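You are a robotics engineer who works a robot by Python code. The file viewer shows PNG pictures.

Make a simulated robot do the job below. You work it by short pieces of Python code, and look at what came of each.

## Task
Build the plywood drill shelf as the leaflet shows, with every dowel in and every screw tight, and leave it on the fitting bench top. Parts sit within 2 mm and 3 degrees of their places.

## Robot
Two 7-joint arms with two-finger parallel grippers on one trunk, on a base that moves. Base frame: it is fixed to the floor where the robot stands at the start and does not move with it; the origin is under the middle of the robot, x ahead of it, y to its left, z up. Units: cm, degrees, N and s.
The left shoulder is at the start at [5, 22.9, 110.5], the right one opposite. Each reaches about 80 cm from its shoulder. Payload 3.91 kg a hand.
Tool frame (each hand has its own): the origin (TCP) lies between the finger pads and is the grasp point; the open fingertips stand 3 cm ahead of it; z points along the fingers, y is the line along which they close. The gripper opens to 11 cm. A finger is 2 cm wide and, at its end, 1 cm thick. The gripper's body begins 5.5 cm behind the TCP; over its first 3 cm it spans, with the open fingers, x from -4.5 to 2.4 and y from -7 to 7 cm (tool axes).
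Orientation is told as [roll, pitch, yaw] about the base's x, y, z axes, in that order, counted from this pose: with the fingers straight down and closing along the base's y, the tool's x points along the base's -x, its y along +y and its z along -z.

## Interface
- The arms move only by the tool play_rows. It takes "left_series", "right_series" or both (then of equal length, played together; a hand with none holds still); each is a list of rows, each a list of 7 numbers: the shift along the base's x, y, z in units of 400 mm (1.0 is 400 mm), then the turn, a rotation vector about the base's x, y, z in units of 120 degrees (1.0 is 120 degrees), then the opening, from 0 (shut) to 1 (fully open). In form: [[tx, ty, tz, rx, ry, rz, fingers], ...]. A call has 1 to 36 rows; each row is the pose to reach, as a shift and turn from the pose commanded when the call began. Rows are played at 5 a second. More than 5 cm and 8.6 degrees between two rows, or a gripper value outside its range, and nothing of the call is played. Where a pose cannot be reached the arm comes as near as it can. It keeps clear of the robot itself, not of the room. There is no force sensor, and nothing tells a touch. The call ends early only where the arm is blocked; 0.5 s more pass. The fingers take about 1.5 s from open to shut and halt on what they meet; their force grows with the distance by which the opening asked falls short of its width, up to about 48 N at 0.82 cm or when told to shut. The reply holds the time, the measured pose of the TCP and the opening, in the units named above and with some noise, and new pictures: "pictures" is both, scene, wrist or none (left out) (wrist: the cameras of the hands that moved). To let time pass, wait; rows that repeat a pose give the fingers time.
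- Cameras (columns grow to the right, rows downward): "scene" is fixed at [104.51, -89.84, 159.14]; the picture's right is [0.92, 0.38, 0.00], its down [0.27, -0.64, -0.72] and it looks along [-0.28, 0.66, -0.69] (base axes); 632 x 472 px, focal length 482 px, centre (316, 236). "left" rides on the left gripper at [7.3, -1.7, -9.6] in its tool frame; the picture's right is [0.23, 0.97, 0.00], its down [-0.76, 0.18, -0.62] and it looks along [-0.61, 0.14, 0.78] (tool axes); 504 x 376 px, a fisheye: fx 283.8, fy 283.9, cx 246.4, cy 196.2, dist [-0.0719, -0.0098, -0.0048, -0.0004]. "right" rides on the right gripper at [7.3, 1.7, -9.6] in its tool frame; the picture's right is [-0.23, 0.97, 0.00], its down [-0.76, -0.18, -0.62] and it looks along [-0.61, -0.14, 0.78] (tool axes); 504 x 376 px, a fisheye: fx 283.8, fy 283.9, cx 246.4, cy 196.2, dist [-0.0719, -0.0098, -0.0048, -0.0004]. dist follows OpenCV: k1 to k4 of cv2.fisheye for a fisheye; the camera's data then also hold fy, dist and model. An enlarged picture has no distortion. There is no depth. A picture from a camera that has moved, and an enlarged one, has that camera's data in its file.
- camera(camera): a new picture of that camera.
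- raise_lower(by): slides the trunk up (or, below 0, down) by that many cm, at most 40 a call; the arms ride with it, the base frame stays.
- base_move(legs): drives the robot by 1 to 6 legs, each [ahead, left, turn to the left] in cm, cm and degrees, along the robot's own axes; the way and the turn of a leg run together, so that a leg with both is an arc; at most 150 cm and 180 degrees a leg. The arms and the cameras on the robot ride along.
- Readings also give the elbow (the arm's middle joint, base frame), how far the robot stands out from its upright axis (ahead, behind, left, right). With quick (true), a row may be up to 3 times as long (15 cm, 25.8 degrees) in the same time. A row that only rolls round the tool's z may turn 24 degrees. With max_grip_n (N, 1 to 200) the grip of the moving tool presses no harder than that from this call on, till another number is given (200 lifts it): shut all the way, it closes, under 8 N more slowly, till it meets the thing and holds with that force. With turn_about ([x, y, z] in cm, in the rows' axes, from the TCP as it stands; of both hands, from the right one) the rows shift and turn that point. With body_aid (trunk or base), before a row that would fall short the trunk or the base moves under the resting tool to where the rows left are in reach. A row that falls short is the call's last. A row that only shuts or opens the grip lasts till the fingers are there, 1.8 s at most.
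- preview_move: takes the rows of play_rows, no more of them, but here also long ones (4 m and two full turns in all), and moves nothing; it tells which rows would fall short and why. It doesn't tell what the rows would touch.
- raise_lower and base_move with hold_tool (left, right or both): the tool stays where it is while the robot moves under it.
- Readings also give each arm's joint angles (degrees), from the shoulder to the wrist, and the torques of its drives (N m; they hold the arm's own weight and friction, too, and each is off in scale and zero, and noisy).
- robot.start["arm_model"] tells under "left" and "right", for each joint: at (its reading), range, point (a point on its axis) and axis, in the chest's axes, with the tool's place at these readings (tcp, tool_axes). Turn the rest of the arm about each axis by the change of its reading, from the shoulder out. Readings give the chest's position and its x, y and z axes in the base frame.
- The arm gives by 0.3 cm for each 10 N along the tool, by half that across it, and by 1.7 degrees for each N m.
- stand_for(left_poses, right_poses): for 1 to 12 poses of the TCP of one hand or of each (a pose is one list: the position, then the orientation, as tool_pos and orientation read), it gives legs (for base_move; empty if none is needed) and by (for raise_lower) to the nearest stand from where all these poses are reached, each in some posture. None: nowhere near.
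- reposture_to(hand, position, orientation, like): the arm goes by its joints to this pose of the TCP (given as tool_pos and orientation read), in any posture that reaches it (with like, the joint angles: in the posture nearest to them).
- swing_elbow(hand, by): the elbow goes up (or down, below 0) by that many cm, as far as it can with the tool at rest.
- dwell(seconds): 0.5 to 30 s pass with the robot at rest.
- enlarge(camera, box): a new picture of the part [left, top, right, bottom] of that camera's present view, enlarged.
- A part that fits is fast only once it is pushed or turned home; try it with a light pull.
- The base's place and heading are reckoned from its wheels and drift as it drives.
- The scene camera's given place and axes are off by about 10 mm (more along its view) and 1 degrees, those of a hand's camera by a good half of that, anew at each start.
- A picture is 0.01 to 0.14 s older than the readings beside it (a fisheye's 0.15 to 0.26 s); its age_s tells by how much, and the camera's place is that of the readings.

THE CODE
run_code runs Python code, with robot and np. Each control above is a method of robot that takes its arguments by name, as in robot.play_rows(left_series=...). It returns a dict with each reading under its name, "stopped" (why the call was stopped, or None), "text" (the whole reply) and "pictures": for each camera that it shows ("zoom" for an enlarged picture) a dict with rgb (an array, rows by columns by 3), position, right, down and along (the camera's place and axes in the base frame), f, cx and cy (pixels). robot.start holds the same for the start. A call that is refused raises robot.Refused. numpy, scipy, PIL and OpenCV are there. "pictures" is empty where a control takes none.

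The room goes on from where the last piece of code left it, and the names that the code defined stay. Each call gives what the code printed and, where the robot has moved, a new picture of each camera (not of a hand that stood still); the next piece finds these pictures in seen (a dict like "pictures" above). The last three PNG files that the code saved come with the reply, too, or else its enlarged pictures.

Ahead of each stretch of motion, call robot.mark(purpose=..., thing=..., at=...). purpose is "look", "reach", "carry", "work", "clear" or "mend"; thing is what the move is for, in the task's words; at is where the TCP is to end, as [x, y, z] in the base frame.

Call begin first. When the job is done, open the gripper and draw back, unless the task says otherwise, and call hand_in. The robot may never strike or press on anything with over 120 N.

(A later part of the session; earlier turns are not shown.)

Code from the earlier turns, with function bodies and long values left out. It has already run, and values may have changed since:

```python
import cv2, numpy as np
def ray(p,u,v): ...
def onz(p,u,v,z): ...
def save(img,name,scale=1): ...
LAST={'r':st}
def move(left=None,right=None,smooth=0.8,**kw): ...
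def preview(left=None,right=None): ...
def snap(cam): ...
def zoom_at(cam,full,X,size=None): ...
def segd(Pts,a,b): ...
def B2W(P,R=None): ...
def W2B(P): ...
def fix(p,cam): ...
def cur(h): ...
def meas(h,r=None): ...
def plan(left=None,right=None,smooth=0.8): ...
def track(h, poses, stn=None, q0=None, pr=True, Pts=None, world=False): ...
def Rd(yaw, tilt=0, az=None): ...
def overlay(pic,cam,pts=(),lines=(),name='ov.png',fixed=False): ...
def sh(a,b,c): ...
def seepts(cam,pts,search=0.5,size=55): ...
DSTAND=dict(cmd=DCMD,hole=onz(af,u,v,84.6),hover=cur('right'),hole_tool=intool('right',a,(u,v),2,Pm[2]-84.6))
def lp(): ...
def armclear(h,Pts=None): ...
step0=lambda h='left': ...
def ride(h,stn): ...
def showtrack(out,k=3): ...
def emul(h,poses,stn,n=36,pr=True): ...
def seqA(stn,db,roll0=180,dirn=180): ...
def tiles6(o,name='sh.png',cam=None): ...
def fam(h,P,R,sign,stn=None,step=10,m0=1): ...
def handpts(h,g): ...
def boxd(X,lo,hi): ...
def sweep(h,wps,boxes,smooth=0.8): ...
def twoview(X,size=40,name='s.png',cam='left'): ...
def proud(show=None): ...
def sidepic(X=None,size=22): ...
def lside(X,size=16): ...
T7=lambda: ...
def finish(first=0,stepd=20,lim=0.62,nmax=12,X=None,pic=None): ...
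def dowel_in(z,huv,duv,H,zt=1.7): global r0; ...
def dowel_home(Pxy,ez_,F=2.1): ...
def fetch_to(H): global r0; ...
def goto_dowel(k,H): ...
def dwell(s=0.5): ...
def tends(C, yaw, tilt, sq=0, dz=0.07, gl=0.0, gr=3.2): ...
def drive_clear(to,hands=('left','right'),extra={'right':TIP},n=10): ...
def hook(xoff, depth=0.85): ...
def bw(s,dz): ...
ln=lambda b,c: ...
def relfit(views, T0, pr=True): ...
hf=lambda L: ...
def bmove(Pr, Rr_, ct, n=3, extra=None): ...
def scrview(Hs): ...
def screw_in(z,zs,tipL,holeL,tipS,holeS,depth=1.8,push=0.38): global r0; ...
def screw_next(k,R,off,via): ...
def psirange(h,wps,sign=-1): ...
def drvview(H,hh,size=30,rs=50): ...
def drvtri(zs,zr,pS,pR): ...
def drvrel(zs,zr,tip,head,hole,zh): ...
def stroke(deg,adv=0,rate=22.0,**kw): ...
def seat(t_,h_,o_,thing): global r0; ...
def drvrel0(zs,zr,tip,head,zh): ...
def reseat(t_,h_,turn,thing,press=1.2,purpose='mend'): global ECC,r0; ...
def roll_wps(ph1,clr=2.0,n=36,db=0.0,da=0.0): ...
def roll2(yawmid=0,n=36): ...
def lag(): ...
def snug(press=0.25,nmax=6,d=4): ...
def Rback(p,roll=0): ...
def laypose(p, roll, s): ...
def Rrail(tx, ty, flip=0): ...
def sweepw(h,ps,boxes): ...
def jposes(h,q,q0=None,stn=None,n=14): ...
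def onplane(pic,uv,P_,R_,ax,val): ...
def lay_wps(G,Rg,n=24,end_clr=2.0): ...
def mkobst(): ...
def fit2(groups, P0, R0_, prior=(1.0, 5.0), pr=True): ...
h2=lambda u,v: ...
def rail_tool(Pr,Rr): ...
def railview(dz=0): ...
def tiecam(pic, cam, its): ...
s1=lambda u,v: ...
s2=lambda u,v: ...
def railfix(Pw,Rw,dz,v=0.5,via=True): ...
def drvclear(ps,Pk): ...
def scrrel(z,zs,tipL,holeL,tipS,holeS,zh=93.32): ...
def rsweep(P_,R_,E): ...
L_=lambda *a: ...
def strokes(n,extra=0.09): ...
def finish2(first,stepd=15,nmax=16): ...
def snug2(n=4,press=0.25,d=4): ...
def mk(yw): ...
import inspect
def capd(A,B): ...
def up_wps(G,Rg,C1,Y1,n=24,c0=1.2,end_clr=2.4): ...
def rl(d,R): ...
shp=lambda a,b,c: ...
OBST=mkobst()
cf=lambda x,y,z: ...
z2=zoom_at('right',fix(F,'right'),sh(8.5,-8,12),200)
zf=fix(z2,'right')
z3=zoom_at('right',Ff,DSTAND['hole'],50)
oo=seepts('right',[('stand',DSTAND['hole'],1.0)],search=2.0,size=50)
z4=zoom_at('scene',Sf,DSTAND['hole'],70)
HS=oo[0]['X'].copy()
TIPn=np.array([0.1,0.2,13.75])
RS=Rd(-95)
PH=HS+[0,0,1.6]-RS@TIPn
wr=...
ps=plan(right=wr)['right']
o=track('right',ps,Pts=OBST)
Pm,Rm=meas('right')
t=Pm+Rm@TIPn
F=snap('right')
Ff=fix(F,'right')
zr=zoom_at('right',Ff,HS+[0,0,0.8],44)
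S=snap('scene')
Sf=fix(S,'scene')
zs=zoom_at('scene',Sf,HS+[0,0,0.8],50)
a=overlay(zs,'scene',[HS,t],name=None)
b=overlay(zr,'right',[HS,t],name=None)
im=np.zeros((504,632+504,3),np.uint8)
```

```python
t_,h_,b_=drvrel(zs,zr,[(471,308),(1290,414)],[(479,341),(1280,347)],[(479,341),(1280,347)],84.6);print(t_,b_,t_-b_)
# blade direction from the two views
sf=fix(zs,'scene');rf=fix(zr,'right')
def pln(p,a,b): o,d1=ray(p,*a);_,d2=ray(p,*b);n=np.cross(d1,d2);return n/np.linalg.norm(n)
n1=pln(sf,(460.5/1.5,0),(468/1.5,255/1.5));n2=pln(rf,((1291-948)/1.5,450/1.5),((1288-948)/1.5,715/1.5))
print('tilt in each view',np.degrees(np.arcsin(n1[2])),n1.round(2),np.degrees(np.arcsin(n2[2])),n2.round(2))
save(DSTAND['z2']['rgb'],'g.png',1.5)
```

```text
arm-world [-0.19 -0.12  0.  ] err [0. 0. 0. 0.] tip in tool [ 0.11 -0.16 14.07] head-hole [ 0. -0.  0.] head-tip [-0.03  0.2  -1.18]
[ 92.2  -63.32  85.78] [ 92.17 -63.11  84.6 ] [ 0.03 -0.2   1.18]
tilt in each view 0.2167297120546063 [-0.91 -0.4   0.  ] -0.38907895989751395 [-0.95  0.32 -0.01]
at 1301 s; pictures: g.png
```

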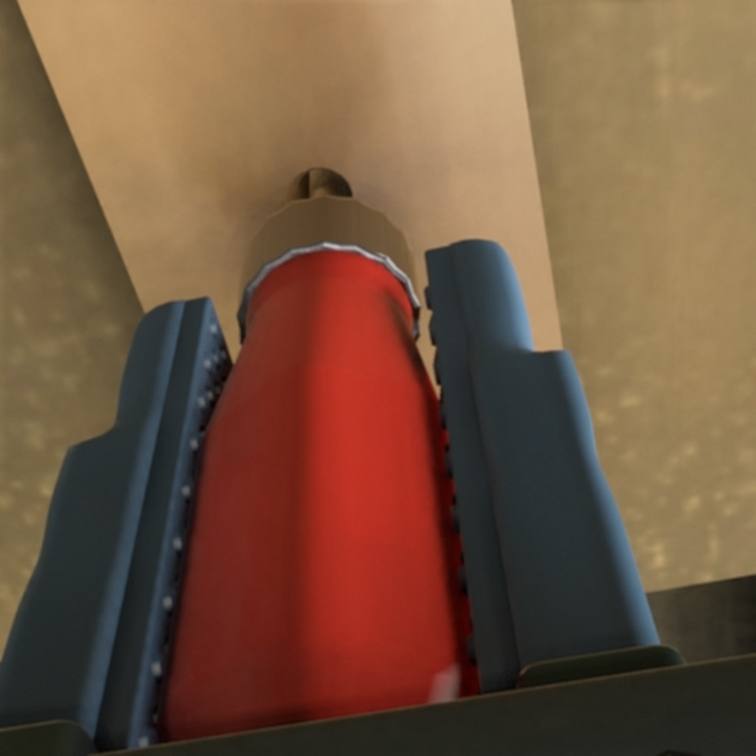

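```python
Pc,Rc=cur('right');r0=LAST['r']
Pi=Pc+[-0.03,0.14,0]
move(right=[dict(P=Pi-[0,0,0.6],v=0.8),dict(P=Pi-[0,0,2.6],v=1.0),dict(P=Pi-[0,0,6.8],v=1.6),dict(P=np.r_[Pi[:2],92.25],v=0.6)]);dwell();step0('right')
F=snap('right');Ff=fix(F,'right');Pm,Rm=meas('right');zr=zoom_at('right',Ff,Pm+Rm@[0,0,2.5],150);save(zr['rgb'],'g.png',1.5)
S=snap('scene');Sf=fix(S,'scene');zs=zoom_at('scene',Sf,HS+[0,0,3],80);save(zs['rgb'],'s.png',1.5)
```

```text
right [80.85, -67.56, 92.08] [0.1, -0.2, -98.3] w 2.66 err [-0.08  0.02 -0.17] [-0.21 -0.07  0.16] q [81.4, 77.7, -112.7, 43.0, -67.7, 67.9, -63.5]
cmd [ 92.27 -63.31  92.25] meas [ 92.18 -63.29  92.1 ] err [-0.09  0.02 -0.15] rot [-0.31 -0.07  0.16] F [-3.9 -7.3  2.2  1.4 -0.7  0. ]
at 1303 s; pictures: scene, right, g.png, s.png
```

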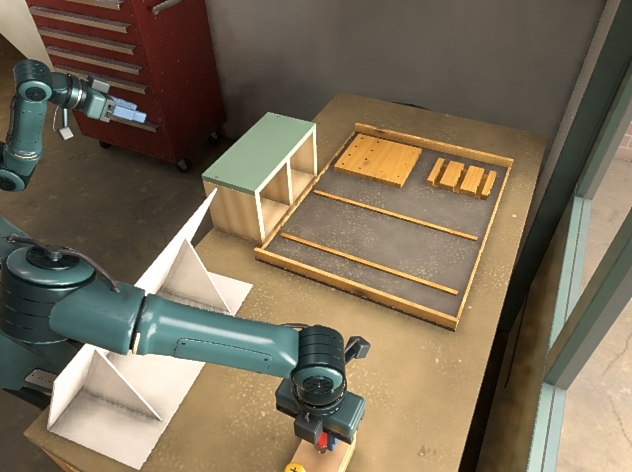

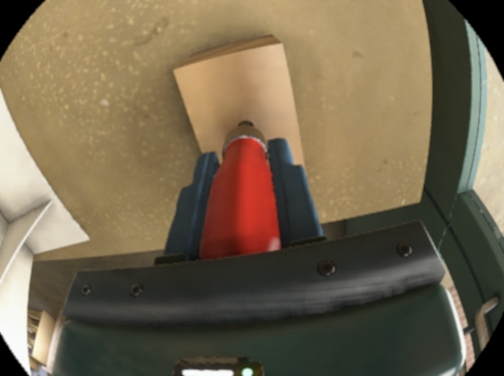

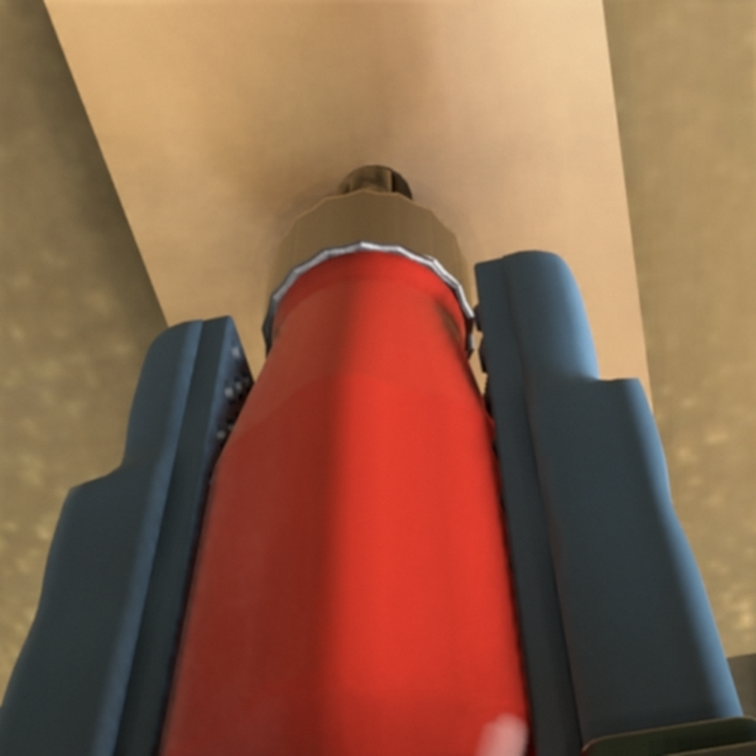

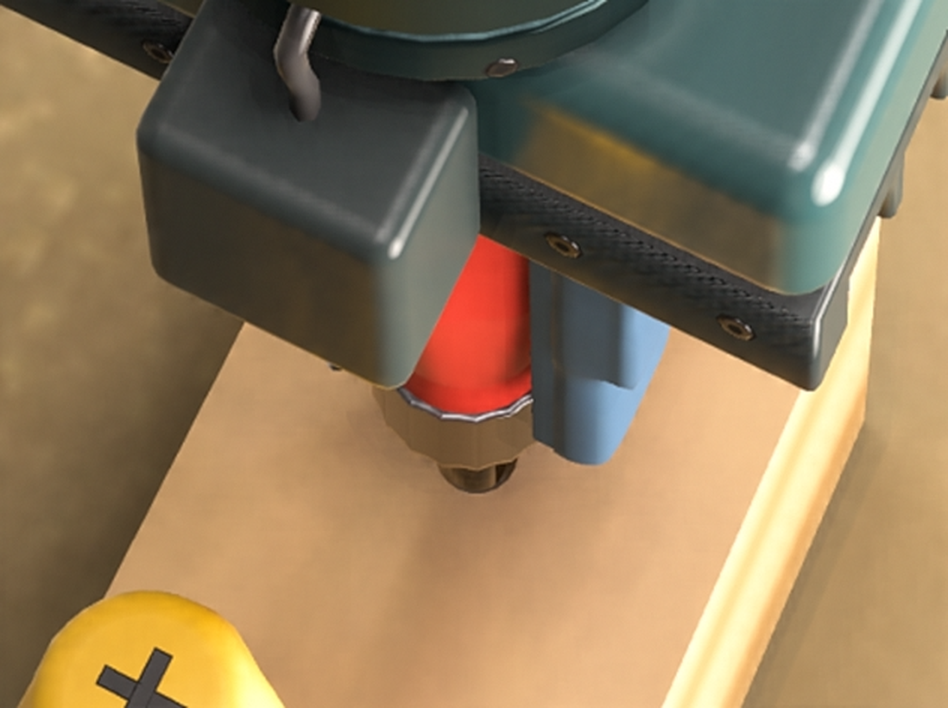

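```python
Pc,Rc=cur('right');PE=np.array([80,-54,114.])
wr=[dict(g=0.5,n=4),dict(P=Pc+[0,0,10],v=3.0),dict(P=Pc+[-3,2,15.5],g=0.7,v=3.5),dict(P=PE,R=Rd(-88),g=1.0)]
ps=plan(right=wr)['right'];o=track('right',ps,Pts=OBST)
robot.mark(purpose='clear',thing='screwdriver',at=[float(x) for x in W2B(PE)])
move(left=[dict(g=1.0,n=6)],right=wr);dwell(1.0) if 'seconds' in inspect.getsource(dwell) else dwell()
S=snap('scene');Sf=fix(S,'scene');zs=zoom_at('scene',Sf,HS+[0,-3,6],130);save(zs['rgb'],'s.png',1.5)
F=snap('right');zr=zoom_at('right',fix(F,'right'),HS+[0,-3,4],170);save(zr['rgb'],'g.png',1.5)
F=snap('left');zl=zoom_at('left',fix(F,'left'),sh(0,0,12),190);save(zl['rgb'],'l.png',2)
```

```text
right n 14 min margin 4.3 min clear 11.5 max jump 55 end q [28.0, 86.0, -7.0, 88.0, -95.0, 111.0, -34.0] E [ 63.6 -76.9 122.5] psi 108.0
left [20.34, -18.19, 106.95] [0.0, -51.9, 56.7] w 10.84 err [ 0.01 -0.04  0.  ] [ 0.03  0.05 -0.02] q [18.4, -2.1, -40.7, 132.0, -23.3, -105.1, 28.3]
right [69.27, -57.51, 114.12] [0.0, 0.0, -91.6] w 11.0 err [0.03 0.03 0.12] [ 0.    0.   -0.14] q [107.0, 89.3, -90.4, 87.8, -90.4, 106.6, -33.1]
at 1308 s; pictures: scene, right, left, s.png, g.png, l.png
```

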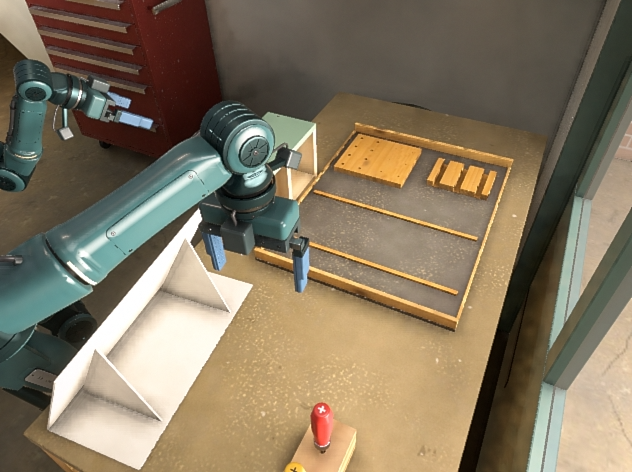

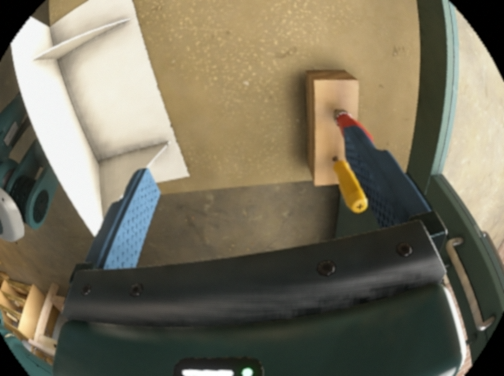

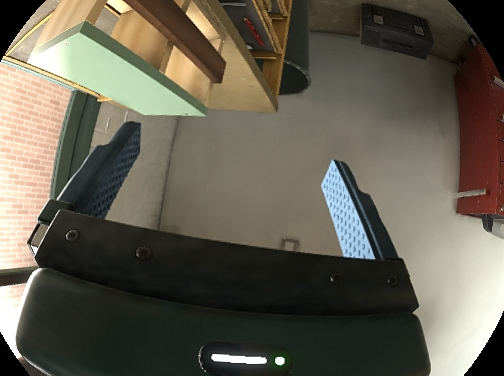

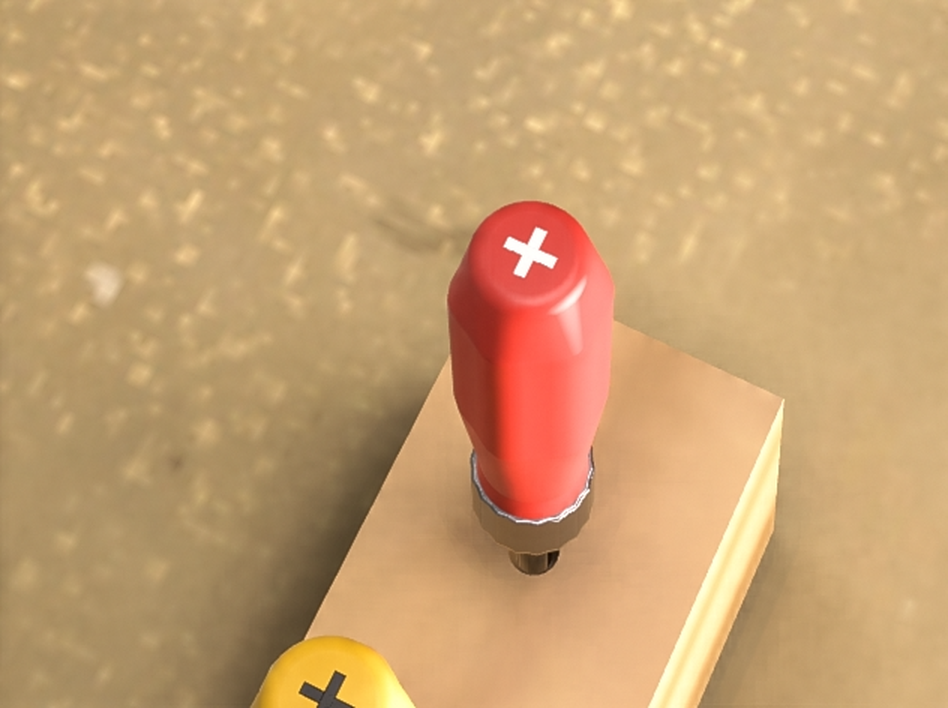

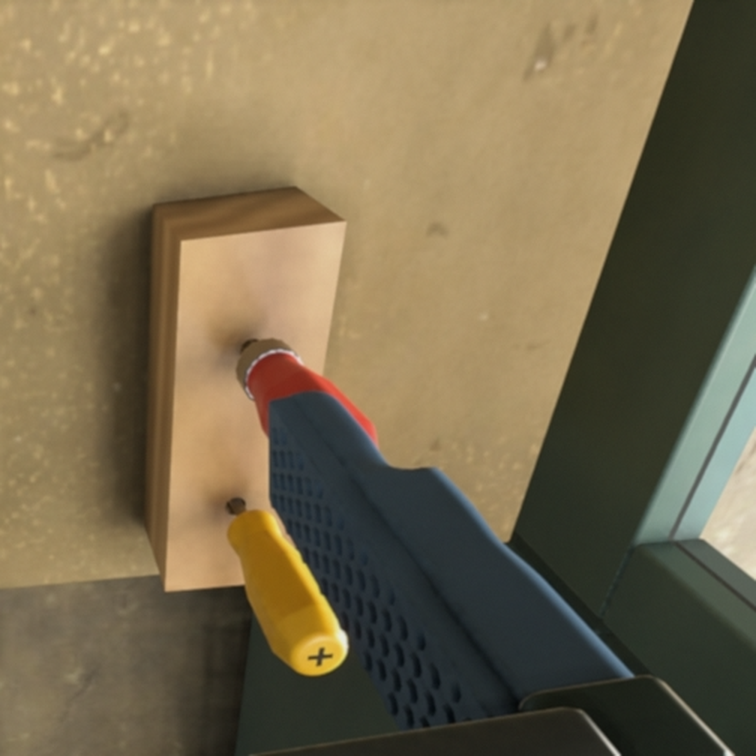

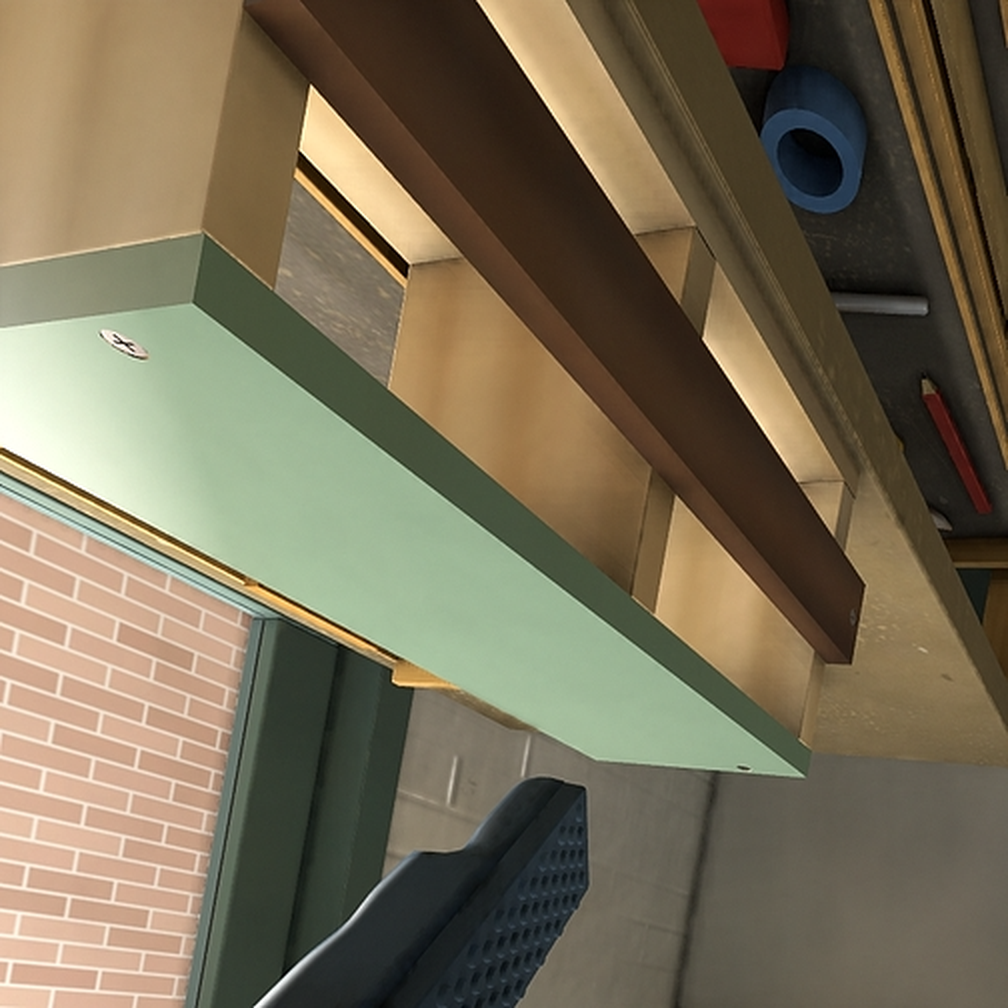

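```python
a=robot.start['pictures']['scene']['rgb'];b=snap('scene')['rgb']
save(np.concatenate([a,b],1),'s.png',1.5)
```

```text
at 1308 s; pictures: s.png
```

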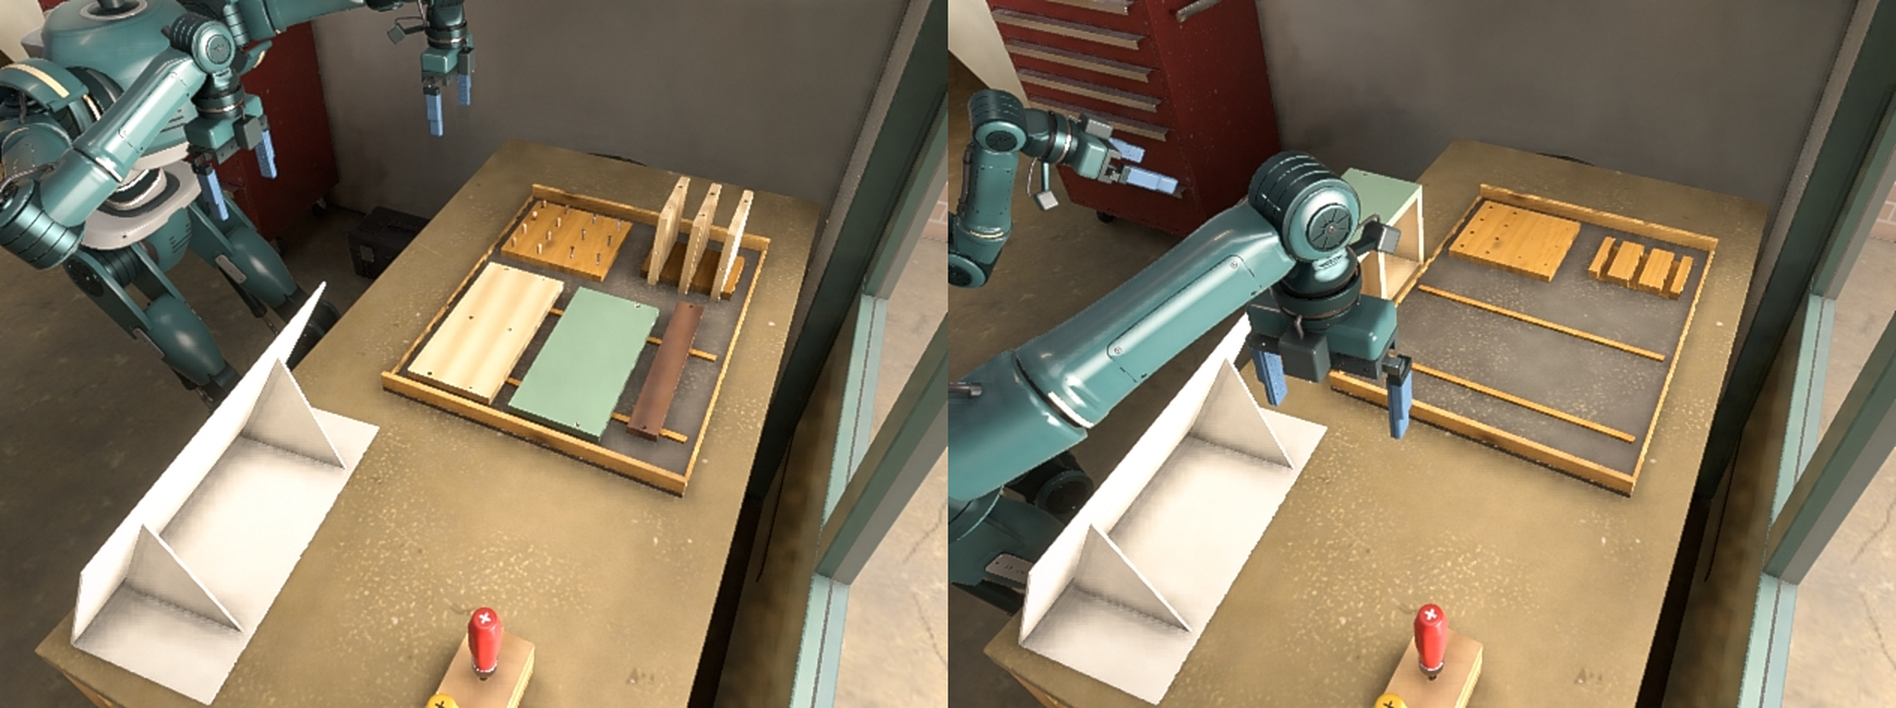

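Request:
hand_in()

```text
Handed in.
```

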